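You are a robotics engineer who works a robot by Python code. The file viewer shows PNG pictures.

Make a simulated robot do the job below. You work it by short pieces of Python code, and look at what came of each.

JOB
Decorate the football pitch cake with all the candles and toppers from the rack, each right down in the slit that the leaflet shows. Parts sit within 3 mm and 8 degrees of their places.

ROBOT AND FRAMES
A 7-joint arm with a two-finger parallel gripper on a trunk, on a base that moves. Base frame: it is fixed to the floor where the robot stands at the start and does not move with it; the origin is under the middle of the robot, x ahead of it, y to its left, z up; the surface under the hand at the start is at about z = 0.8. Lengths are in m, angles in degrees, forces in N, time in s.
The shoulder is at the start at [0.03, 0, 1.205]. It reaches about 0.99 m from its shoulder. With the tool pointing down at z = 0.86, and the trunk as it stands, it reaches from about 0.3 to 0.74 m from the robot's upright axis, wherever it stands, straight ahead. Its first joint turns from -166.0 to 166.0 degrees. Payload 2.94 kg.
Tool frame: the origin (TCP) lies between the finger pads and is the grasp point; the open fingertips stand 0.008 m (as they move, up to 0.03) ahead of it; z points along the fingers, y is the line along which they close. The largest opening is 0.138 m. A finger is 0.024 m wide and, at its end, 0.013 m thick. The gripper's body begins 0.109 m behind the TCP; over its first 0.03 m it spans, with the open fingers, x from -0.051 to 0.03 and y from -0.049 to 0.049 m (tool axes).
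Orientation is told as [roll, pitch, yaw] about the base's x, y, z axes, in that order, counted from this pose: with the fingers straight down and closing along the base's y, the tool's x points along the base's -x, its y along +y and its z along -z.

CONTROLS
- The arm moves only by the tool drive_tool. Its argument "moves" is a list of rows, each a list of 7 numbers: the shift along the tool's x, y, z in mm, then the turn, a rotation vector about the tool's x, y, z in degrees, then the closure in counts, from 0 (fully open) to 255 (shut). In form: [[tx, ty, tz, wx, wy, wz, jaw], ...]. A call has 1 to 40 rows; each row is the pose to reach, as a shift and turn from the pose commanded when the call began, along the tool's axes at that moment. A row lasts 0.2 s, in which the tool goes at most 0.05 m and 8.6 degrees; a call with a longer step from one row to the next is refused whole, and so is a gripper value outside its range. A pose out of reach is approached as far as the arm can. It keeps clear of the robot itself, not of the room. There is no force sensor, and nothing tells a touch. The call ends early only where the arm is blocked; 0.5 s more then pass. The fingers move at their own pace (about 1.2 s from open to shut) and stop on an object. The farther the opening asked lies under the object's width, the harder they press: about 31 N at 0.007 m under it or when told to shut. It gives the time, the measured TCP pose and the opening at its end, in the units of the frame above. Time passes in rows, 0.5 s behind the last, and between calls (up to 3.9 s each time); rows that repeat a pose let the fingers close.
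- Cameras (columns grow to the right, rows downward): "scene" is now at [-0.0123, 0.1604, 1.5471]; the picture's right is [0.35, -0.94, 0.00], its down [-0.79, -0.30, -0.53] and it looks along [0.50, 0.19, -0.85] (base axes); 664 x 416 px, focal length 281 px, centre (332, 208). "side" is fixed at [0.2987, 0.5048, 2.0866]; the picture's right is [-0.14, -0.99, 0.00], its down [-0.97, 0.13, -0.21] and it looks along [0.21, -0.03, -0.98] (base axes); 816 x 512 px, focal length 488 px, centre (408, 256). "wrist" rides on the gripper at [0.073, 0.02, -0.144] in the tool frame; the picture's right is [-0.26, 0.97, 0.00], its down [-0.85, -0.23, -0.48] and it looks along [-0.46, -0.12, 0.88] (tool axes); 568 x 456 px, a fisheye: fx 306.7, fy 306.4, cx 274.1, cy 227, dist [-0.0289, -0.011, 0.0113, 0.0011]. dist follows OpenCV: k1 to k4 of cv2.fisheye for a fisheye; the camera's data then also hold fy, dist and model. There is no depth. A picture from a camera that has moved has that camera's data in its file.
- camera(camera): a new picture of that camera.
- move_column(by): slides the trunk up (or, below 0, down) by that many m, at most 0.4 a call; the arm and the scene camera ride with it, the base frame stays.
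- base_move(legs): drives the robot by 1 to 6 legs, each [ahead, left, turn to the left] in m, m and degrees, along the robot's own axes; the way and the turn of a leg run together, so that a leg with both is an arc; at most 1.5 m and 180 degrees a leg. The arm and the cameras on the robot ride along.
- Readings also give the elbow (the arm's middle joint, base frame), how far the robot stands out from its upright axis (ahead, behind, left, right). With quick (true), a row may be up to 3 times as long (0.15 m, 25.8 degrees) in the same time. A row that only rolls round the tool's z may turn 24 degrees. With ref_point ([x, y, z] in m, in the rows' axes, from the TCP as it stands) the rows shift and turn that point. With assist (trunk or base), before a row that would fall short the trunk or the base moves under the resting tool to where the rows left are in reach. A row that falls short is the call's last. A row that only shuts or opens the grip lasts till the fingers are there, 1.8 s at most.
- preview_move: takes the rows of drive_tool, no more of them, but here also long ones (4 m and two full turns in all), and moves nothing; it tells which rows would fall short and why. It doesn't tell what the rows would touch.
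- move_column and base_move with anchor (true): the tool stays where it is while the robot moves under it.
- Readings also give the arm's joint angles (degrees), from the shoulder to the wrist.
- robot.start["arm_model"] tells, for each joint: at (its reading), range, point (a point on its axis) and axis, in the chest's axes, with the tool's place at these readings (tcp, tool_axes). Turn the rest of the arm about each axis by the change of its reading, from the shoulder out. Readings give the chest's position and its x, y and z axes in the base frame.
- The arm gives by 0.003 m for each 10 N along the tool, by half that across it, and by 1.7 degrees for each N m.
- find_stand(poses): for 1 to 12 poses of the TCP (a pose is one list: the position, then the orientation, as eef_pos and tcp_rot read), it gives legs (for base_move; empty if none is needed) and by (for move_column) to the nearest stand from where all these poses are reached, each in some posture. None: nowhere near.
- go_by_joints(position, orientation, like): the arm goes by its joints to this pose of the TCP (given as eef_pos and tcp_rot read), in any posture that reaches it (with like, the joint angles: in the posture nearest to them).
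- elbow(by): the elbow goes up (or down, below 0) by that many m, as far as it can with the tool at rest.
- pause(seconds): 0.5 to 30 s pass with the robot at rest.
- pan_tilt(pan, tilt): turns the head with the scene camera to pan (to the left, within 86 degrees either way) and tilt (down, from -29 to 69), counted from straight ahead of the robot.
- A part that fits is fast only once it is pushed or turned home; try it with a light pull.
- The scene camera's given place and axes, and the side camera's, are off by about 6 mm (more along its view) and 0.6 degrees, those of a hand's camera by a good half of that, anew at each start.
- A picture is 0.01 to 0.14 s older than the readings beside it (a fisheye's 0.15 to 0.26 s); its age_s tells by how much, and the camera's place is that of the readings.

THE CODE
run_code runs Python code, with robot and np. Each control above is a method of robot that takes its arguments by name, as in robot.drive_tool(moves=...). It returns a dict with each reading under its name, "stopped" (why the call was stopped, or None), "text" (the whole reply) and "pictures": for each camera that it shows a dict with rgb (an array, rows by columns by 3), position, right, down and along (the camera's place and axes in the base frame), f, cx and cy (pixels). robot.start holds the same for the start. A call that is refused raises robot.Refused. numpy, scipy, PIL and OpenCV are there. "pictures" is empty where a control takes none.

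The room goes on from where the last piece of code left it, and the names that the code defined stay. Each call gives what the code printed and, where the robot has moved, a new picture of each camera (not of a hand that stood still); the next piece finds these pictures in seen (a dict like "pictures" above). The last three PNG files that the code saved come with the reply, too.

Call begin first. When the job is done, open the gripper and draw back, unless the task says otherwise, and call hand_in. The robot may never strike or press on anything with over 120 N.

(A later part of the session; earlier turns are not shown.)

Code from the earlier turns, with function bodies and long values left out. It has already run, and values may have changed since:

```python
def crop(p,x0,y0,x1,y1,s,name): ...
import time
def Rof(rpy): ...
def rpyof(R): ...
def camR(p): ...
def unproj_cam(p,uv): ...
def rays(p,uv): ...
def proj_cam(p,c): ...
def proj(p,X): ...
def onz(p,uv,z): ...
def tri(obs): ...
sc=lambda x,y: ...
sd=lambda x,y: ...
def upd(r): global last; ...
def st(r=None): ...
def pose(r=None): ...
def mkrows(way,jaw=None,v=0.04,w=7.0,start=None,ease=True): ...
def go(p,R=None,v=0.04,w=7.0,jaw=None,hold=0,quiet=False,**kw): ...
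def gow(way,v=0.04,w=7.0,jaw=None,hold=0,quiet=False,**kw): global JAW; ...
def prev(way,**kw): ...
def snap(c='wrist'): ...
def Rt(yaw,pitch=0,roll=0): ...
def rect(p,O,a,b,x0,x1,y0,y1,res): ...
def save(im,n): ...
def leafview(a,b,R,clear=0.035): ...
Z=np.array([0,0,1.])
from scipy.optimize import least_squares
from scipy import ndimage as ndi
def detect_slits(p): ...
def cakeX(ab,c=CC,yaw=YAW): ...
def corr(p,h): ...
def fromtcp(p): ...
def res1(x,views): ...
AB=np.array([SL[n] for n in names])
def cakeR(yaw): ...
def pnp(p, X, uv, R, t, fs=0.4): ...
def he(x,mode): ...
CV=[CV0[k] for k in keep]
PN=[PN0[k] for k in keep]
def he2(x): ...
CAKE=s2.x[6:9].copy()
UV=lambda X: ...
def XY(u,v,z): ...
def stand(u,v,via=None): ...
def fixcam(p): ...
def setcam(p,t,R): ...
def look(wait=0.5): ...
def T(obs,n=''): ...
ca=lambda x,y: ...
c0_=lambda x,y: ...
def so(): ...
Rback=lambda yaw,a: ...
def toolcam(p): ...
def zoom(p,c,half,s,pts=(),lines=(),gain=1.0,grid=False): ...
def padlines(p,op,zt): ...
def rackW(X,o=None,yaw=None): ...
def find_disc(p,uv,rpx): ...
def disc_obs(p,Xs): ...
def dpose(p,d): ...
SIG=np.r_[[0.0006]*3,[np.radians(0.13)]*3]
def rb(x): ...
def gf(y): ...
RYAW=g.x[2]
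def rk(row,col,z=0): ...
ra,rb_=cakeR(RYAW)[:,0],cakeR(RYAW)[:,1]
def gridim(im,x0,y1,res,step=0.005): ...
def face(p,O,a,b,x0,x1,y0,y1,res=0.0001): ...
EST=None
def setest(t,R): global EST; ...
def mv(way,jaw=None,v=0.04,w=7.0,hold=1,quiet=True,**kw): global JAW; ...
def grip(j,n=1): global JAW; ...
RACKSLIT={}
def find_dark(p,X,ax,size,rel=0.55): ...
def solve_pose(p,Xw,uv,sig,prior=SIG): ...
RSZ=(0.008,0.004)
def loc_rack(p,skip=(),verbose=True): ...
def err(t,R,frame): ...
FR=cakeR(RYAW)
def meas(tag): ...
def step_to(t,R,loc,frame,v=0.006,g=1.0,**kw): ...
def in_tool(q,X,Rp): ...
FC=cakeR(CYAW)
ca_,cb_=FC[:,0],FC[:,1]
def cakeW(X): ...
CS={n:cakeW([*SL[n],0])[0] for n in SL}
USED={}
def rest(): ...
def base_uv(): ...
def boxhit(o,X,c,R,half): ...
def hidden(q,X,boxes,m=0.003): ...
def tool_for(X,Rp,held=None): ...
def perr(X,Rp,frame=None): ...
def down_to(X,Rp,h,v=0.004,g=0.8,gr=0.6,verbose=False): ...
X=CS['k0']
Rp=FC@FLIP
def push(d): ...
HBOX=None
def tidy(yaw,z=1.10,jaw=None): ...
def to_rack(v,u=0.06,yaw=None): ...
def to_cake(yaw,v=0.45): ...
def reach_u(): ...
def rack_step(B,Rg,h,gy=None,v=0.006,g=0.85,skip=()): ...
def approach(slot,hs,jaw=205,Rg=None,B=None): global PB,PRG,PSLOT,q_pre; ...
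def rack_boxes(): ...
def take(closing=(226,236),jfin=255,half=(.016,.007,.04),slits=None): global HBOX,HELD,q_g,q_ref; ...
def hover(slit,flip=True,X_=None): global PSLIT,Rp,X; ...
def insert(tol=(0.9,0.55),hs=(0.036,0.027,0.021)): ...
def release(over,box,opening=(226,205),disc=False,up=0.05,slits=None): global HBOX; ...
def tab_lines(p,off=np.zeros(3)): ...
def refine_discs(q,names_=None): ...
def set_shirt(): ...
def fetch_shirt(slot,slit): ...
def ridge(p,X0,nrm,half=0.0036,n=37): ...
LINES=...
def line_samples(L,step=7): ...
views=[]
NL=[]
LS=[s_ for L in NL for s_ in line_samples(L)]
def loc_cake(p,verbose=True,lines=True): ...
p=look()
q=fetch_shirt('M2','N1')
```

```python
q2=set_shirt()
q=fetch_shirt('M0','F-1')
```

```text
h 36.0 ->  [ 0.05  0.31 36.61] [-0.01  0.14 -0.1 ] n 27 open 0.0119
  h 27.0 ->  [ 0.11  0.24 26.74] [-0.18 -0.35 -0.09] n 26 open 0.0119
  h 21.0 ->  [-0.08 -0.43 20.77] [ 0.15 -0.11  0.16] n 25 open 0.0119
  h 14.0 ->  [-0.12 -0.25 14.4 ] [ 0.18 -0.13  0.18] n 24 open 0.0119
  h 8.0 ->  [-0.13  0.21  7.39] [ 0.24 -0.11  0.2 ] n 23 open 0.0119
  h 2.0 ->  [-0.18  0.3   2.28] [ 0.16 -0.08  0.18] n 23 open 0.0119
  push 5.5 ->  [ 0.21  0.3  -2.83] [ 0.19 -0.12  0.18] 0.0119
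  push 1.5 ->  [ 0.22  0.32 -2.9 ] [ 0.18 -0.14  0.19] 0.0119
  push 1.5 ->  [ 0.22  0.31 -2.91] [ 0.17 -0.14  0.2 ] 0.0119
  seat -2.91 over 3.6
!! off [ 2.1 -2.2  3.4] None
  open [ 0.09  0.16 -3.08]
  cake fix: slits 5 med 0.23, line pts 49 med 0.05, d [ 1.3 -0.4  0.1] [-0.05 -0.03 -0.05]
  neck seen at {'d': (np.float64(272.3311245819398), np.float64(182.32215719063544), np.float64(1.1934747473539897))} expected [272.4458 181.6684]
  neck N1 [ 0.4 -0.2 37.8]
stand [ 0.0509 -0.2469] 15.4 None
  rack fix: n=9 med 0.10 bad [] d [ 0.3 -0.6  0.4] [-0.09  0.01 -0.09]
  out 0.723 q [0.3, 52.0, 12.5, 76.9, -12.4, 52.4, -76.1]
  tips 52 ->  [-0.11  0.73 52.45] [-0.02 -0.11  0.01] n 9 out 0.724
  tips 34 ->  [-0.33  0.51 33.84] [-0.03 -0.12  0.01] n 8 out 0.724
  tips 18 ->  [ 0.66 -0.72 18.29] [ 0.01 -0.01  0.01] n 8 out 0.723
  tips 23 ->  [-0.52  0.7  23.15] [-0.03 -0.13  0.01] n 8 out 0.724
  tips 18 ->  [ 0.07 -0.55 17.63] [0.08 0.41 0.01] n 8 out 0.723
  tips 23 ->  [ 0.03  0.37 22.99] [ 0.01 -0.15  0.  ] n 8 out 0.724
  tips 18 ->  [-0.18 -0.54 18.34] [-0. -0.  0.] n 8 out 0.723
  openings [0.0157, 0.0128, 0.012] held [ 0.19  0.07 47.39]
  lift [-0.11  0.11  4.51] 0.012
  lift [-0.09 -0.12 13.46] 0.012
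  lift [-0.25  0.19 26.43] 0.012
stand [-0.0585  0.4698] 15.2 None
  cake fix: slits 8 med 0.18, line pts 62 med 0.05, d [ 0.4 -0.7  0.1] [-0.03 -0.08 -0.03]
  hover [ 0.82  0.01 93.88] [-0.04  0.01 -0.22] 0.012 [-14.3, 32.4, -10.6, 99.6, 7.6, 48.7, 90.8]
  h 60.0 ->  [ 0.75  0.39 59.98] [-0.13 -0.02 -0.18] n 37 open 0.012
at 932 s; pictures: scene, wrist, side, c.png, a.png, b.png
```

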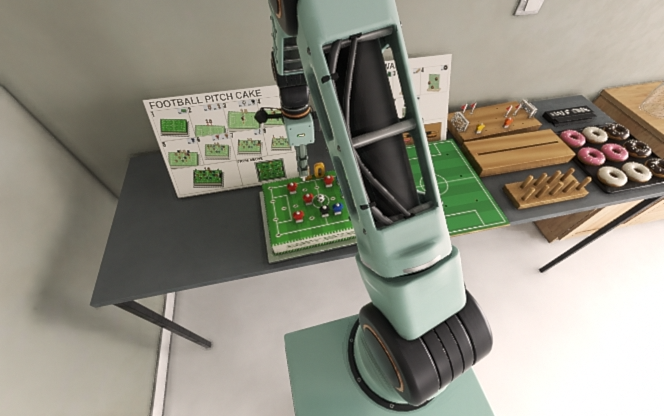

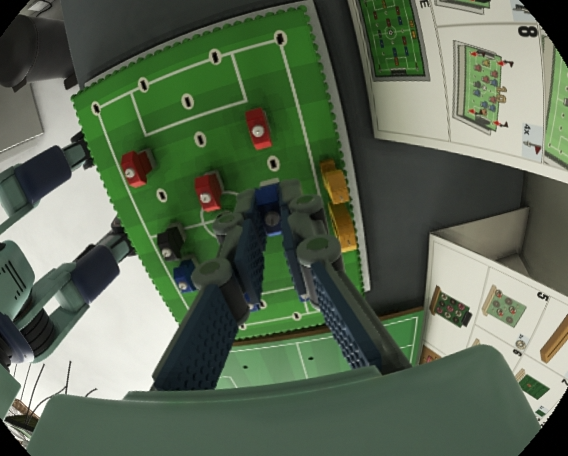

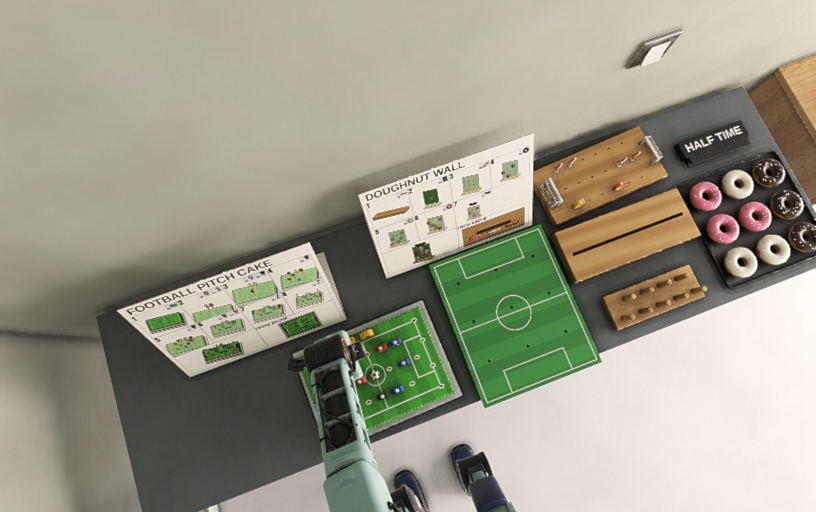

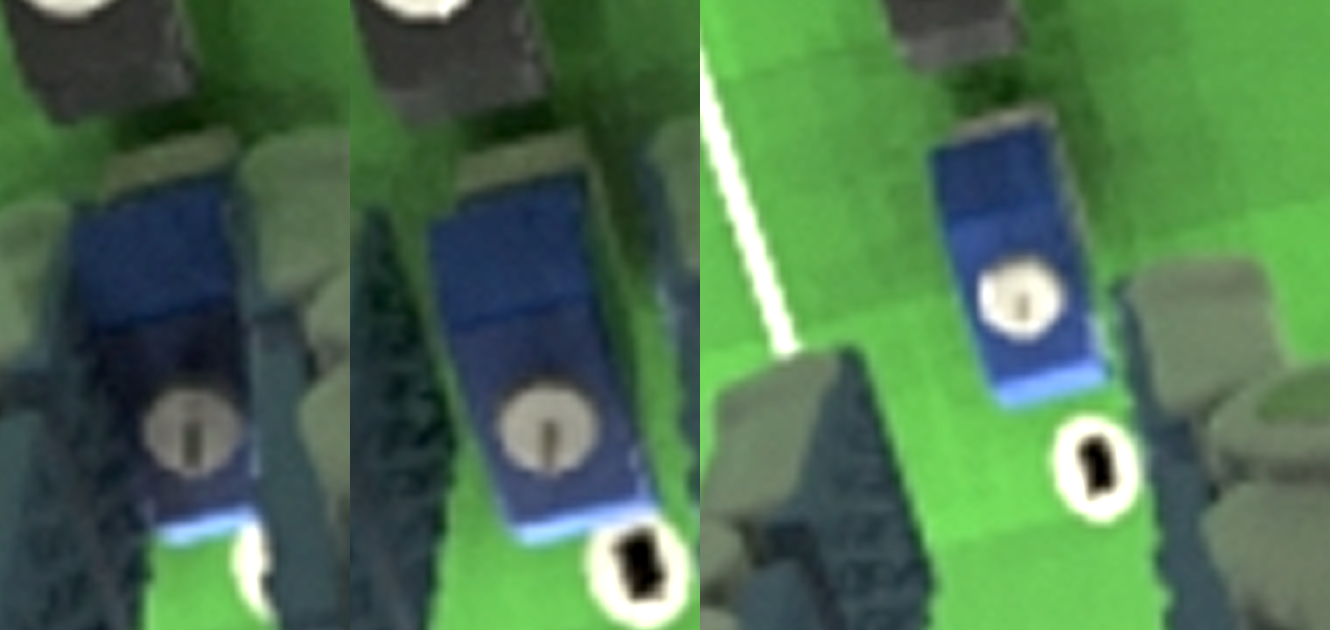

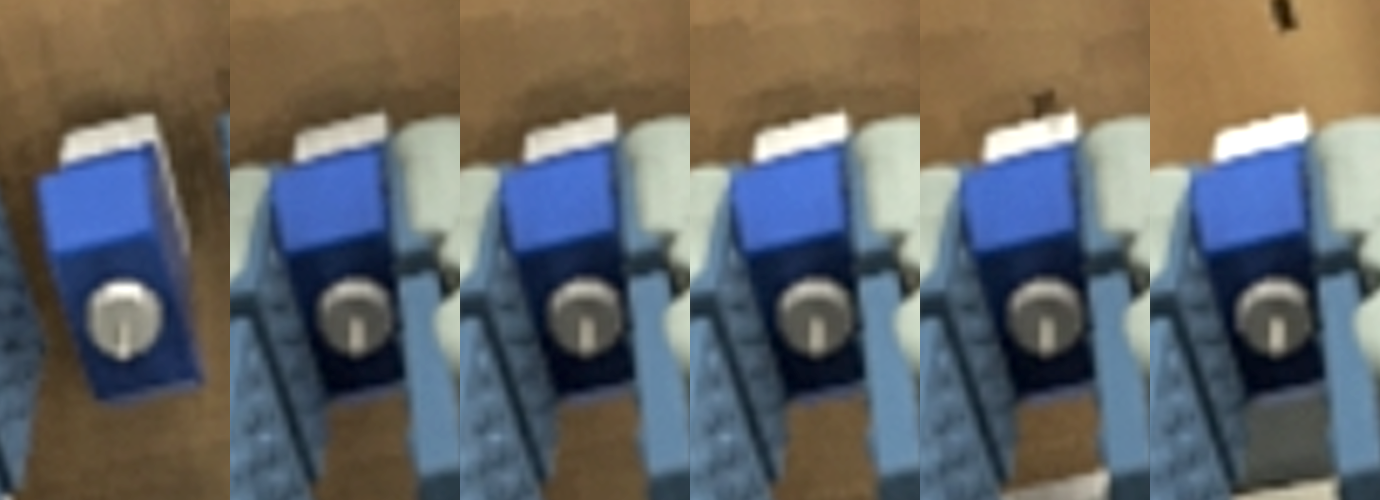

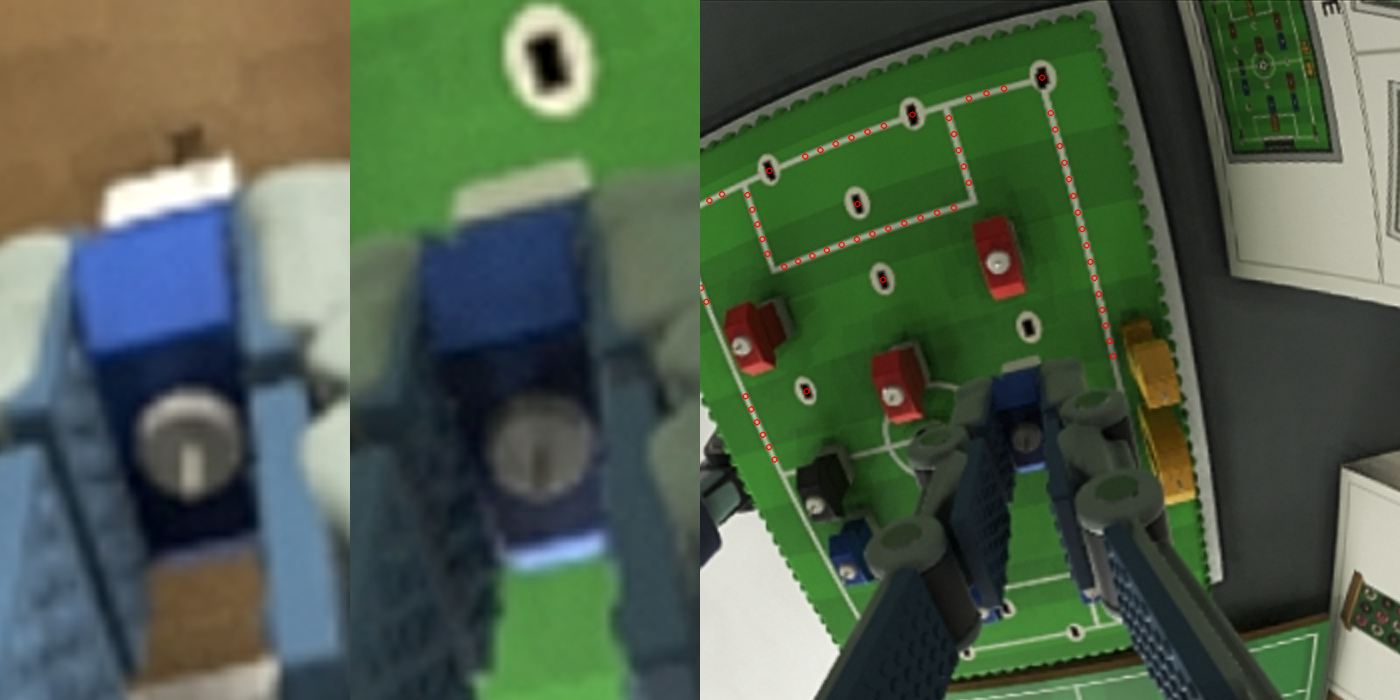

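```python
q2=set_shirt()
q=fetch_shirt('N3','M3')
```

```text
h 36.0 ->  [ 0.04  0.27 36.19] [ 0.17 -0.13  0.14] n 36 open 0.012
  h 27.0 ->  [-0.06  0.07 27.11] [ 0.18 -0.1   0.12] n 36 open 0.012
  h 21.0 ->  [-0.11  0.04 21.55] [ 0.17 -0.1   0.14] n 36 open 0.012
  h 14.0 ->  [ 0.79 -0.38 13.51] [ 0.14 -0.07  0.12] n 35 open 0.012
  h 8.0 ->  [ 0.28 -0.32  8.03] [-0.3  -0.13  0.12] n 35 open 0.012
  h 2.0 ->  [0.3  0.16 2.2 ] [-0.22  0.19  0.12] n 35 open 0.012
  push 5.4 ->  [ 0.29  0.29 -2.39] [-0.25  0.08  0.1 ] 0.012
  push 1.5 ->  [ 0.3   0.29 -2.19] [-0.21  0.13  0.04] 0.012
  seat -2.19 over 2.7
  open [ 0.34 -0.14 -2.72]
  cake fix: slits 7 med 0.15, line pts 61 med 0.04, d [ 1.1 -0.8  0.6] [-0.06  0.01 -0.08]
  neck seen at {'d': (np.float64(272.12045296083477), np.float64(184.07527708989494), np.float64(1.1930142564020587))} expected [272.9629 183.0692]
  neck F-1 [ 0.6 -0.8 37.8]
stand [ 0.0232 -0.2948] 15.3 None
  rack fix: n=12 med 0.15 bad [] d [-0.1 -0.6  0.9] [0.02 0.02 0.03]
  out 0.667 q [7.3, 47.5, 11.9, 85.9, -11.9, 47.9, -82.5]
  tips 52 ->  [-0.32 -0.12 52.96] [-0.13 -0.05  0.19] n 12 out 0.668
  tips 34 ->  [-0.44  0.15 33.9 ] [-0.13 -0.06  0.19] n 12 out 0.668
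  tips 18 ->  [ 0.    0.71 18.35] [ 0.18  0.18 -0.08] n 12 out 0.667
  tips 23 ->  [ 0.7  -0.74 22.4 ] [ 0.14  0.17 -0.09] n 12 out 0.666
  tips 18 ->  [-0.69  0.45 18.47] [ 0.11  0.13 -0.09] n 12 out 0.667
  openings [0.016, 0.0123, 0.0123] held [ 0.31  0.94 47.56]
  lift [ 0.   -0.17  4.97] 0.0123
  lift [-0.1  -0.01 13.38] 0.0123
  lift [ 0.04 -0.31 25.72] 0.0123
stand [-0.0494  0.3974] 14.8 None
  cake fix: slits 7 med 0.23, line pts 81 med 0.06, d [ 0.3 -0.3 -0.7] [-0.07  0.01 -0.1 ]
  hover [ 1.06  0.42 94.17] [0.07 0.2  0.08] 0.0123 [-7.3, 24.3, -11.6, 113.6, 7.7, 42.8, 80.8]
  h 60.0 ->  [ 0.18  0.25 60.53] [0.08 0.24 0.05] n 42 open 0.0123
at 999 s; pictures: scene, wrist, side, c.png, a.png, b.png
```

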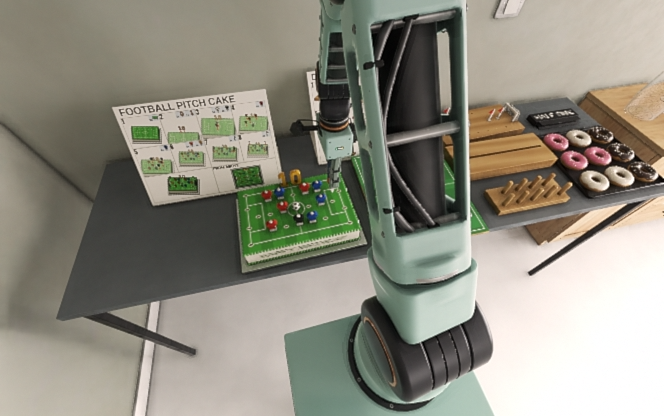

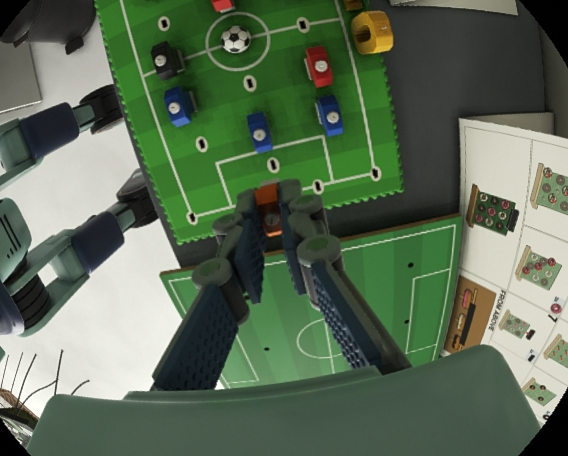

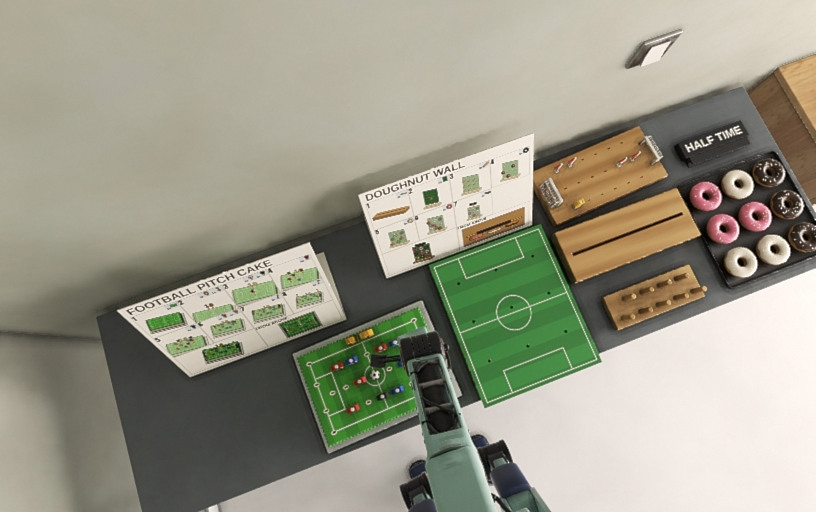

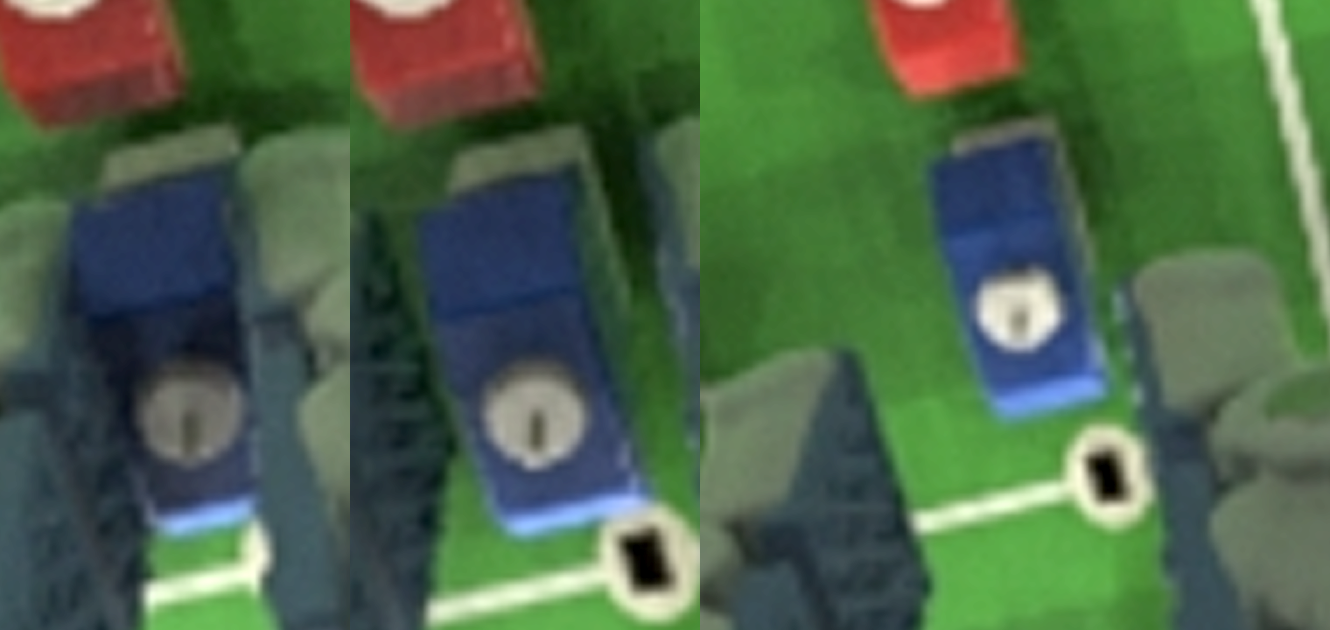

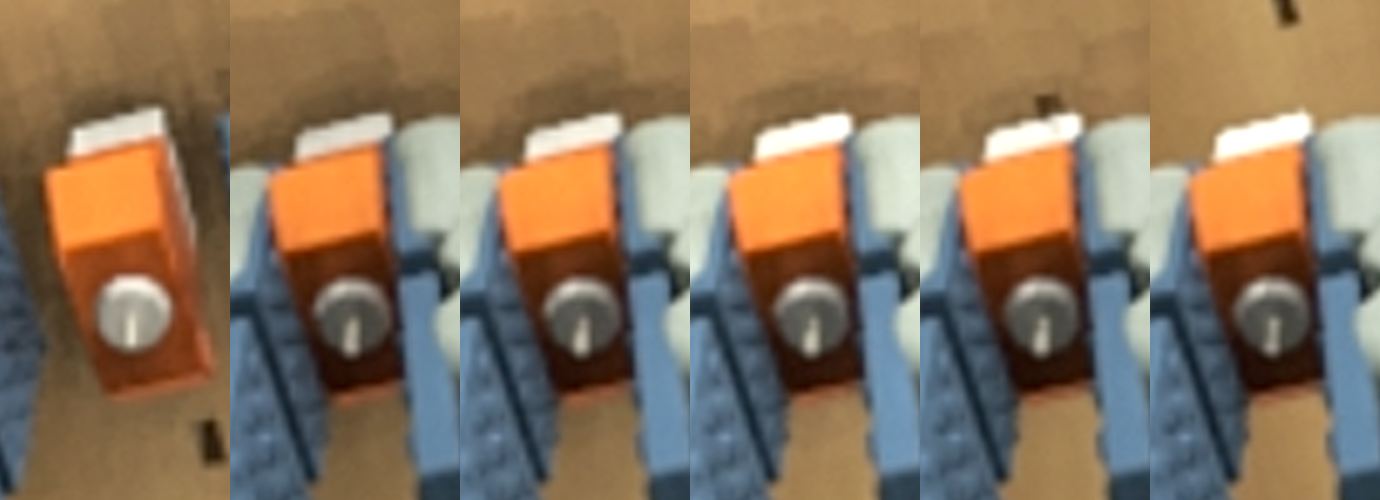

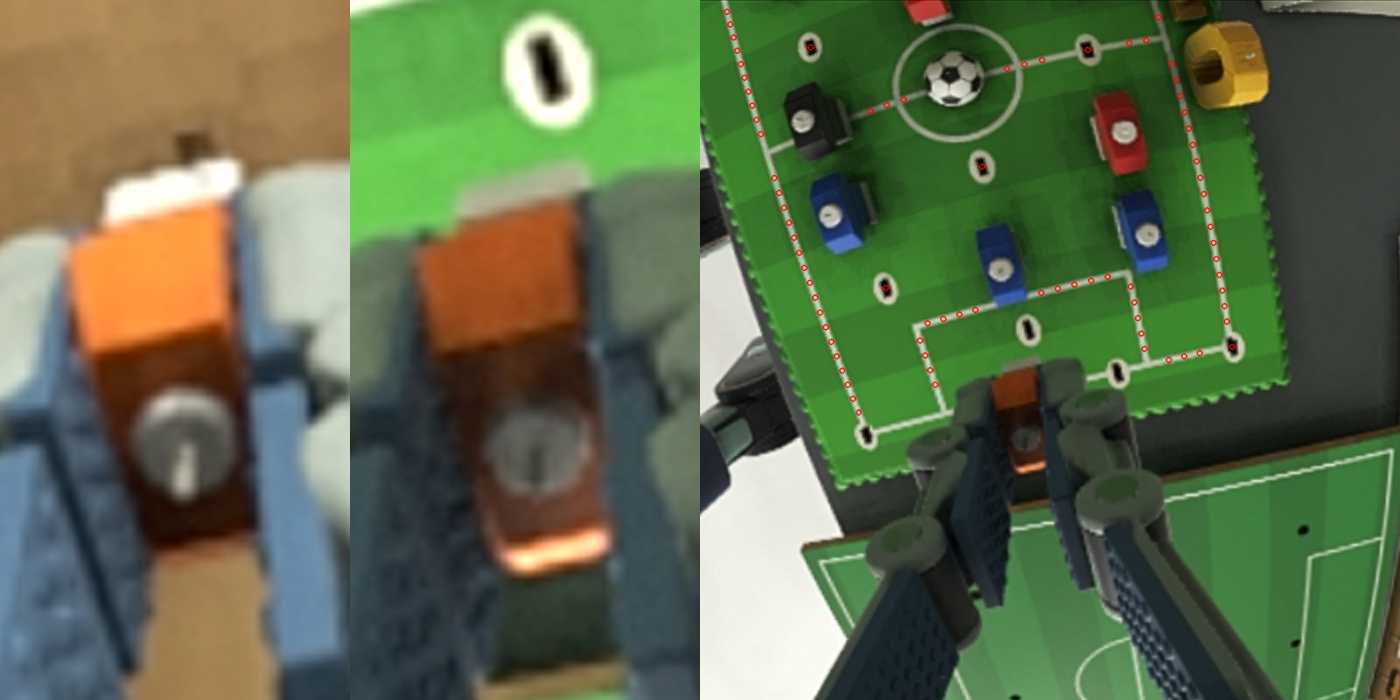

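```python
q2=set_shirt()
q=fetch_shirt('N0','M-3')
```

```text
h 36.0 ->  [-0.19 -0.38 35.56] [-0.1  -0.28  0.04] n 39 open 0.0123
  h 27.0 ->  [-0.16 -0.09 27.26] [-0.14 -0.33  0.05] n 34 open 0.0123
  h 21.0 ->  [ 0.25 -0.22 21.04] [ 0.04  0.18 -0.45] n 34 open 0.0123
  h 14.0 ->  [-0.63  0.04 14.26] [0.01 0.23 0.02] n 31 open 0.0123
  h 8.0 ->  [-0.28  0.43  8.04] [0.01 0.3  0.04] n 29 open 0.0123
  h 2.0 ->  [-0.35  0.33  0.92] [-0.06  0.02  0.01] n 28 open 0.0123
  push 4.1 ->  [-0.31 -0.07 -1.84] [-0.01  0.2  -0.02] 0.0123
  push 1.5 ->  [-0.33 -0.26 -2.71] [-0.02  0.13  0.01] 0.0123
  push 1.5 ->  [-0.36  0.23 -2.76] [-0.09 -0.04  0.06] 0.0123
  seat -2.76 over 3.4
  open [-0.35  0.48 -2.8 ]
  cake fix: slits 5 med 0.21, line pts 67 med 0.04, d [1.4 1.1 0.3] [ 0.11  0.01 -0.05]
  neck seen at {'d': (np.float64(272.23714280095186), np.float64(183.6222195999764), np.float64(0.9285742583085274))} expected [272.9011 183.4722]
  neck M3 [-0.  -0.5 37.8]
stand [ 0.0244 -0.2464] 14.6 None
  rack fix: n=11 med 0.18 bad [] d [-0.2 -1.1 -0.1] [-0.06  0.04 -0.08]
  out 0.666 q [-0.1, 47.9, 13.3, 85.2, -13.2, 48.5, -74.3]
  tips 52 ->  [ 0.15 -0.2  52.14] [ 0.   -0.12  0.07] n 11 out 0.668
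  tips 34 ->  [ 0.35  0.27 33.7 ] [-0.06 -0.15  0.06] n 10 out 0.669
  tips 18 ->  [-0.29  0.46 18.27] [0.08 0.38 0.03] n 10 out 0.668
  openings [0.0159, 0.0118, 0.0118] held [ 0.36  1.   47.06]
  lift [-0.09  0.1   5.26] 0.0118
  lift [-0.03  0.06 13.82] 0.0118
  lift [ 0.04 -0.04 25.97] 0.0118
stand [-0.0569  0.4597] 14.7 None
  cake fix: slits 5 med 0.14, line pts 55 med 0.06, d [ 0.1 -1.3 -1.1] [-0.09 -0.01  0.07]
  hover [ 0.29  0.33 93.99] [-0.08  0.06  0.04] 0.0118 [-24.2, 27.6, -7.5, 107.7, 4.6, 45.3, 103.5]
  h 60.0 ->  [ 0.94 -0.41 60.86] [-0.15  0.03  0.05] n 26 open 0.0118
at 1067 s; pictures: scene, wrist, side, c.png, a.png, b.png
```

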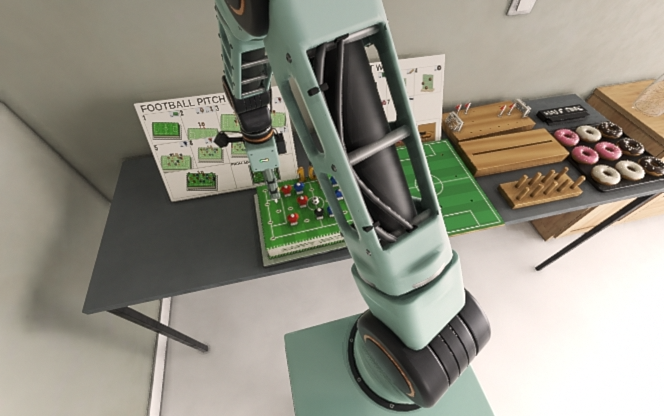

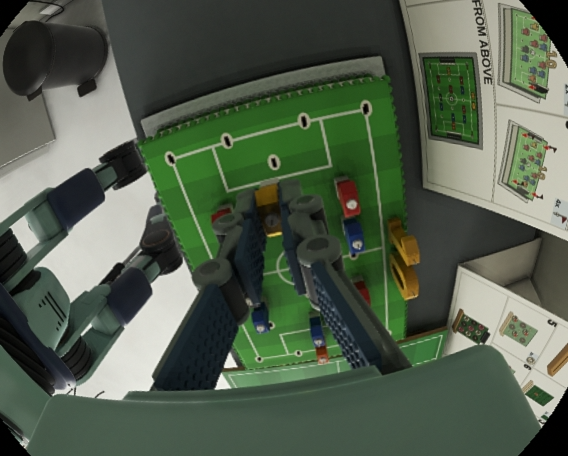

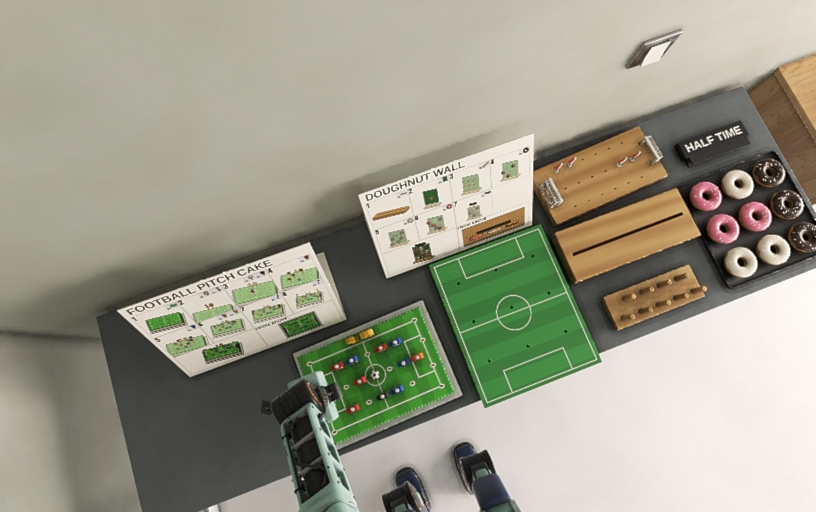

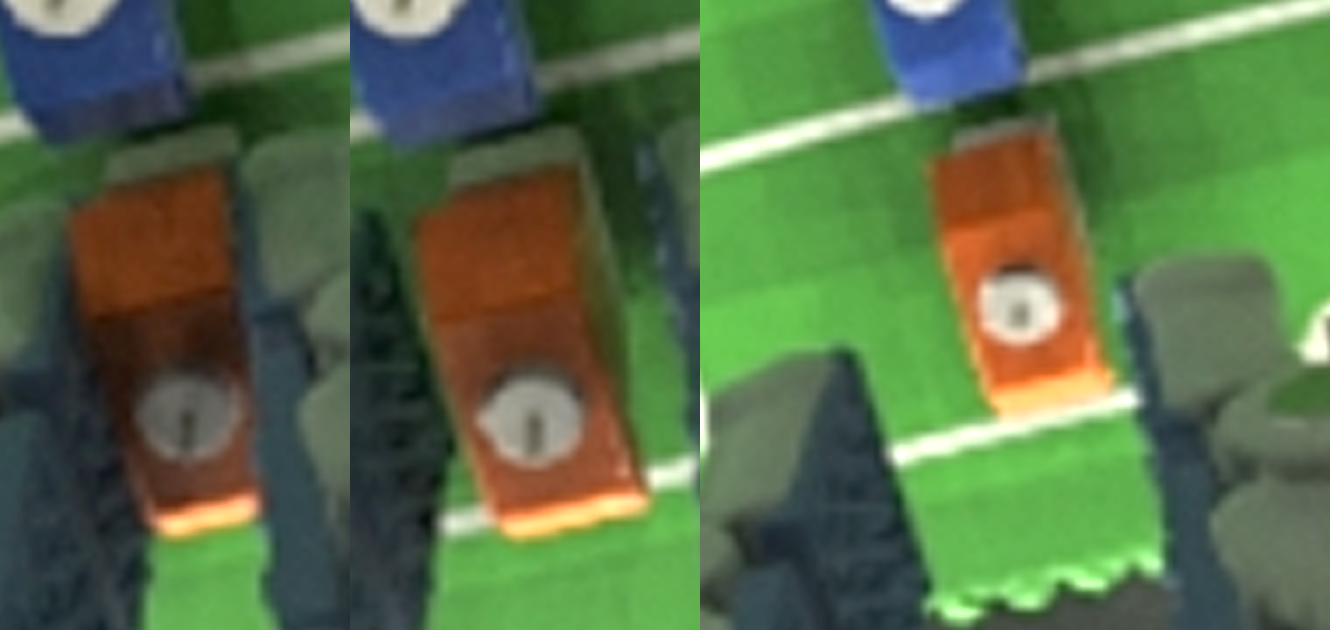

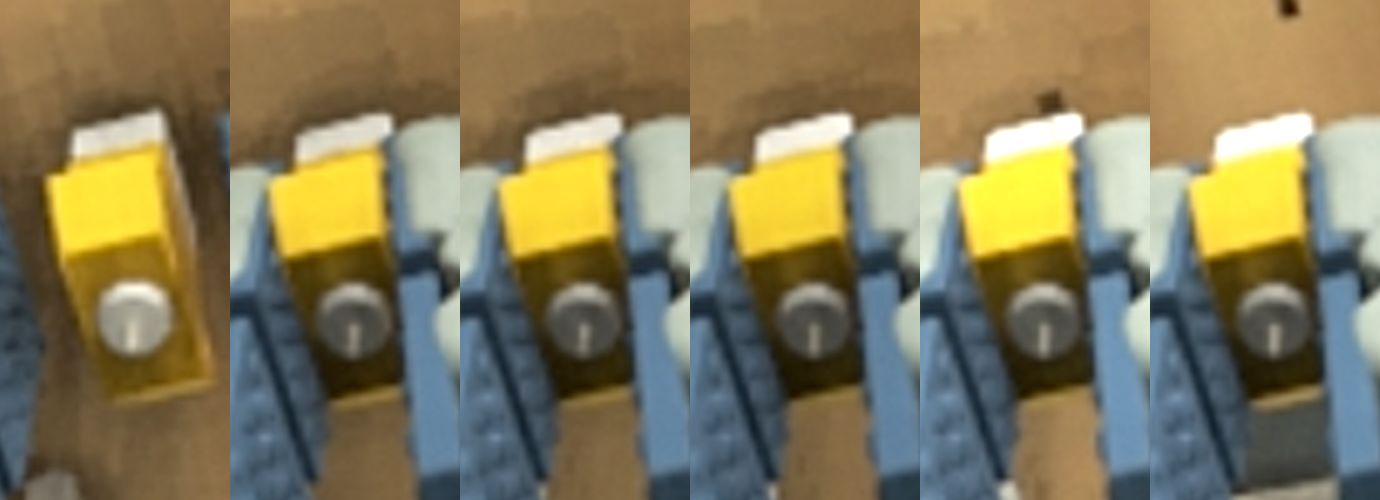

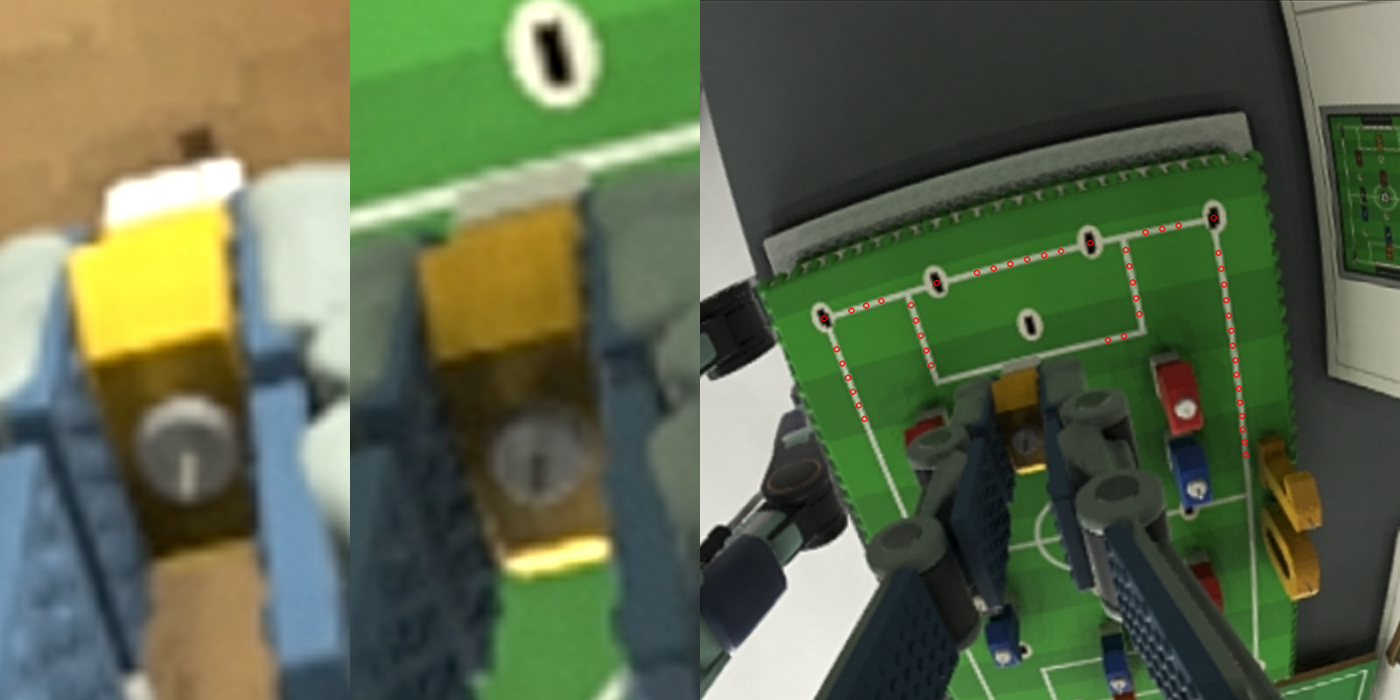

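```python
q2=set_shirt()
to_rack(-0.28,u=0.05)
GV=[]
for a_,b_,z,yaw in [(0.06,0,0.935,RYAW+90),(0.11,0,0.935,RYAW+90),(-0.07,0,0.935,RYAW+90),(-0.10,-0.01,0.935,RYAW),(0.0,-0.01,0.935,RYAW),(0.11,-0.01,0.935,RYAW)]:
    t=rackW([a_,b_,0])[0]; t[2]=z
    if yaw!=RYAW+90 and abs(rpyof(EST[1])[2]-yaw)>10: mv([(rackW([0,-0.03,0.12])[0],EST[1]),(rackW([0,-0.03,0.12])[0],Rt(yaw))])
    mv([(t,Rt(yaw))],jaw=110,v=0.025,hold=2); GV.append(loc_rack(look()))
GX=0.1435
def gview(p,s,z): return face(p,rackW([s*GX,0,z])[0],ra,rb_,-.03,.03,-.045,.045,0.00017)
save(np.hstack([gview(GV[1],1,0.043),gview(GV[5],1,0.043),gview(GV[3],-1,0.043),gview(GV[2],-1,0.043)]),'a.png')
save(np.hstack([zoom(GV[5],proj(GV[5],rackW([GX,0,0.02]))[0],(60,70),6),zoom(GV[3],proj(GV[3],rackW([-GX,0,0.02]))[0],(60,70),6)]),'b.png')
```

```text
h 36.0 ->  [ 0.33 -0.16 35.79] [-0.04  0.04  0.05] n 24 open 0.0118
  h 27.0 ->  [-0.55  0.14 27.25] [-0.08  0.02  0.05] n 24 open 0.0118
  h 21.0 ->  [ 0.57  0.68 20.72] [ 0.36 -0.09  0.04] n 23 open 0.0118
  h 27.0 ->  [ 0.44  0.49 26.64] [-0.06  0.07  0.05] n 24 open 0.0118
  h 21.0 ->  [-0.19 -0.43 21.25] [-0.12  0.07  0.06] n 23 open 0.0118
  h 14.0 ->  [ 0.11 -0.46 14.07] [-0.1   0.08  0.05] n 23 open 0.0118
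  h 8.0 ->  [0.98 0.   8.14] [-0.1  -0.17  0.04] n 22 open 0.0118
  h 2.0 ->  [ 0.97 -0.19  2.5 ] [-0.08 -0.33  0.01] n 22 open 0.0118
  push 5.7 ->  [ 0.99 -0.17 -2.64] [-0.03 -0.23  0.03] 0.0118
  push 1.5 ->  [ 0.97  0.06 -2.66] [-0.13 -0.22  0.05] 0.0118
  seat -2.66 over 2.5
  open [ 0.12  0.66 -2.88]
  cake fix: slits 4 med 0.11, line pts 43 med 0.06, d [ 1.1 -1.3  0.6] [-0.08 -0.01  0.01]
  neck seen at {'d': (np.float64(272.44083075212455), np.float64(184.16920816456198), np.float64(0.882180280383739))} expected [272.573  182.4716]
  neck M-3 [ 1.2 -0.4 37.8]
stand [ 0.0455 -0.2673] 14.6 None
  rack fix: n=12 med 0.10 bad [('sM1', np.float64(0.8))] d [ 0.1 -0.6 -0. ] [0.02 0.01 0.07]
  rack fix: n=13 med 0.07 bad [('sM1', np.float64(0.9))] d [0.9 0.3 0.2] [ 0.07 -0.02  0.05]
  rack fix: n=10 med 0.12 bad [] d [ 0.2 -1.9  0.6] [-0.06 -0.03 -0.06]
  rack fix: n=12 med 0.08 bad [] d [-0.5 -0.6  0.3] [-0.08 -0.04  0.02]
  rack fix: n=13 med 0.08 bad [] d [ 0.1  0.  -0.3] [-0.02 -0.01 -0.08]
  rack fix: n=13 med 0.06 bad [('sM1', np.float64(0.9))] d [-0.4  0.6  0.1] [-0.   -0.01  0.02]
at 1117 s; pictures: scene, wrist, side, c.png, a.png, b.png
```

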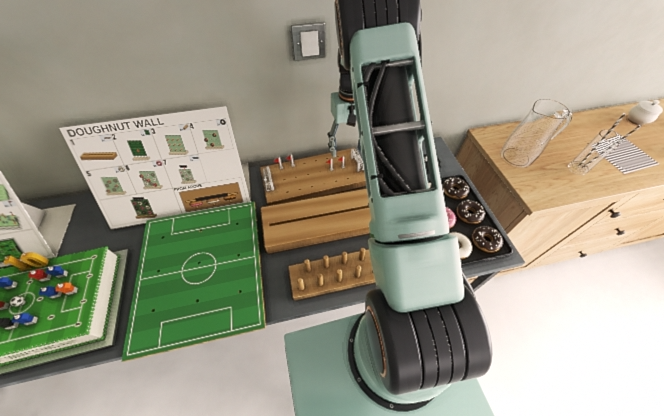

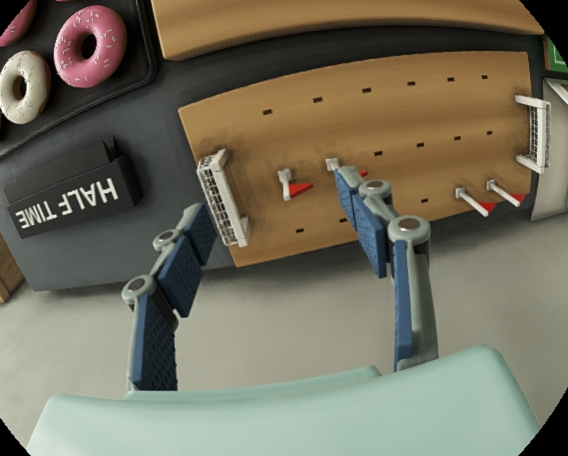

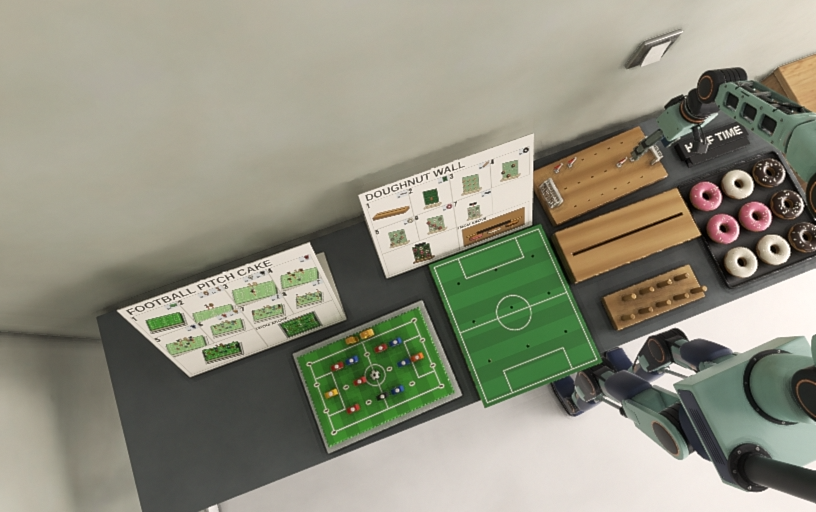

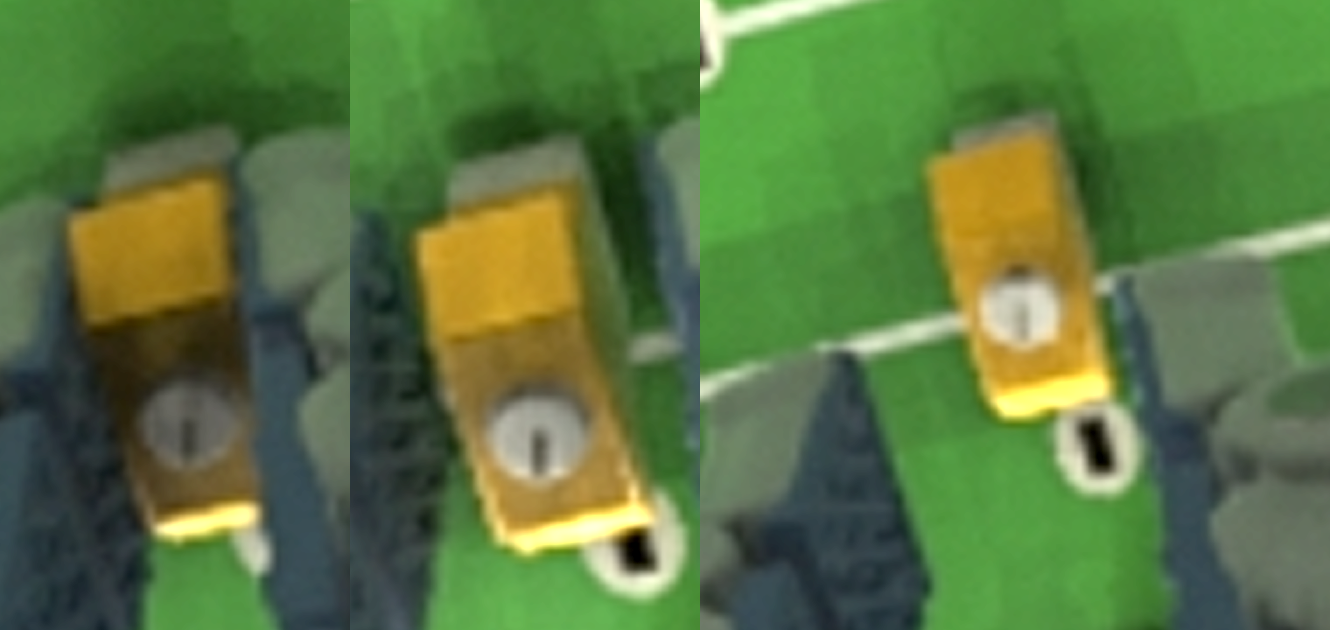

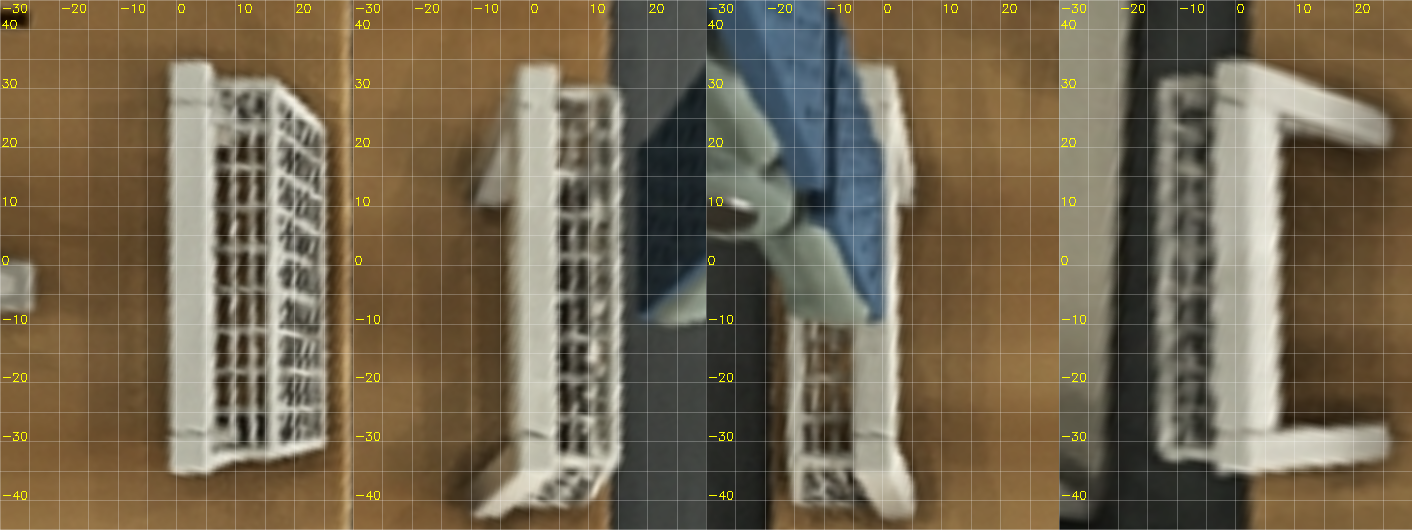

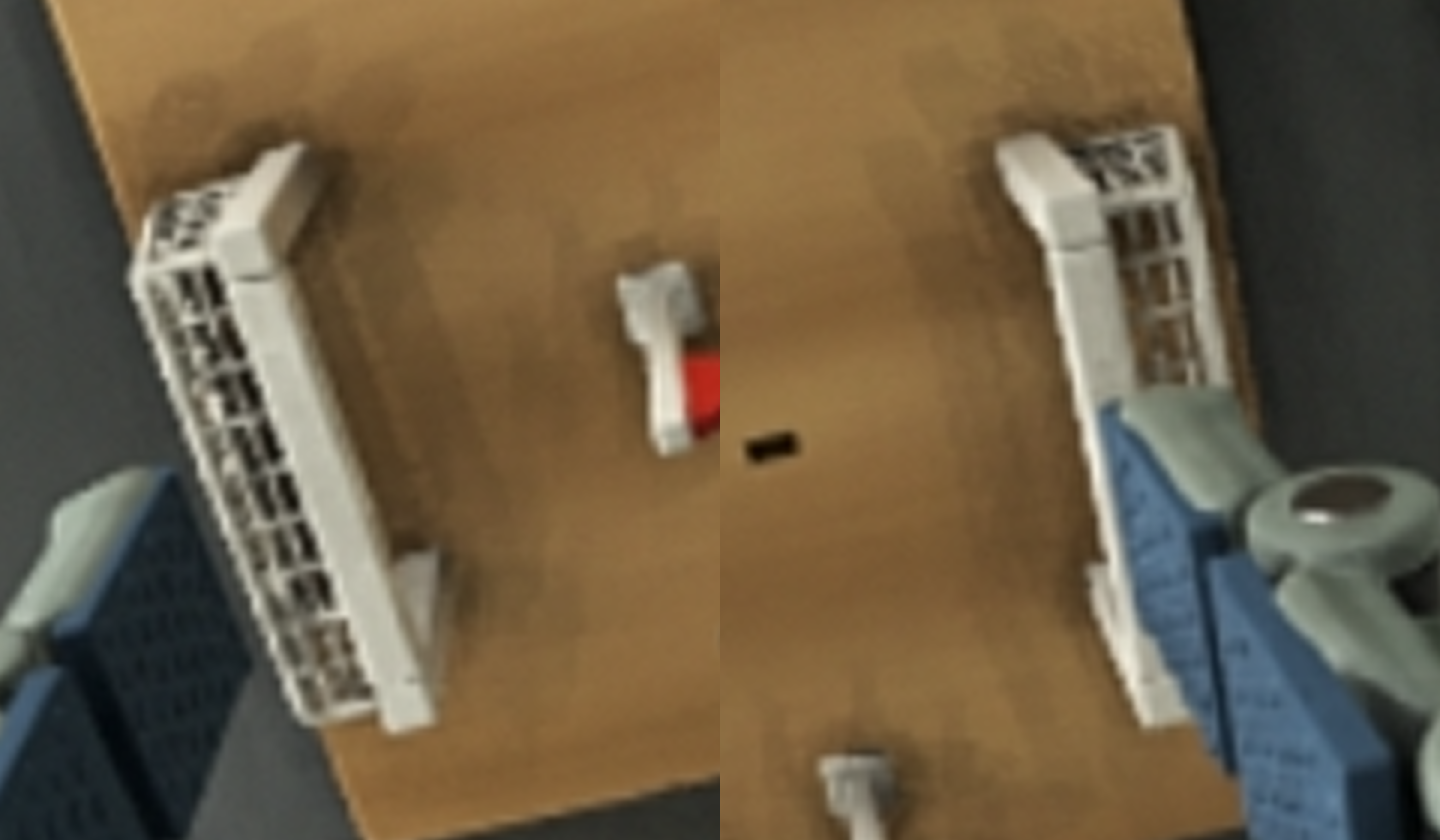

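```python
RL=Rt(RYAW-90)
RACKSLIT.pop('M1')
def goal_lines(p,B,Rp=None,col=(255,0,0)):
    Rp=FR if Rp is None else Rp; w=.00325; L=[]
    L.append(np.array([[w,.035,.043],[-w,.035,.043],[-w,-.035,.043],[w,-.035,.043],[w,.035,.043]]))
    for s in (-1,1):
        L.append(np.array([[w,s*.035,.002],[-w,s*.035,.002],[-w,s*.029,.002],[w,s*.029,.002],[w,s*.035,.002]]))
    return [(proj(p,B+l@Rp.T),col) for l in L]
mv([(rackW([0.10,-0.03,0.14])[0],EST[1])]); mv([(EST[0],RL)],w=12); rest()
GBR=rackW([0.1453,-0.0004,0])[0]
q=approach('GR',[0.058,0.036,0.018],jaw=96,Rg=RL,B=GBR); st()
save(zoom(q,(272,205),(110,70),6,pts=[(q['uv'],(0,255,0))],lines=goal_lines(q,GBR),gain=1.2),'a.png')
```

```text
rack fix: n=6 med 0.12 bad [] d [-0.1  1.5  0.2] [ 0.05  0.   -0.02]
  out 0.746 q [-3.0, 57.9, -28.7, 70.5, 28.5, 58.4, 59.0]
  tips 58 ->  [-0.28  0.76 58.08] [-0.   -0.02  0.01] n 6 out 0.746
  tips 36 ->  [ 0.13 -0.15 35.51] [ 0.01 -0.05 -0.02] n 5 out 0.745
  tips 18 ->  [-0.33 -0.48 17.57] [-0.06  0.04 -0.02] n 5 out 0.745
t 1127.6 pos [0.7636, -0.2223, 0.872] rot [0.0, -0.1, -73.5] open 0.0864 q [-1.7, 64.1, -26.4, 70.0, 30.2, 52.5, 58.0] base [0.1134, -0.2466, 14.6] chest [0.1162, -0.2474, 1.204] stop None
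at 1128 s; pictures: scene, wrist, side, a.png
```

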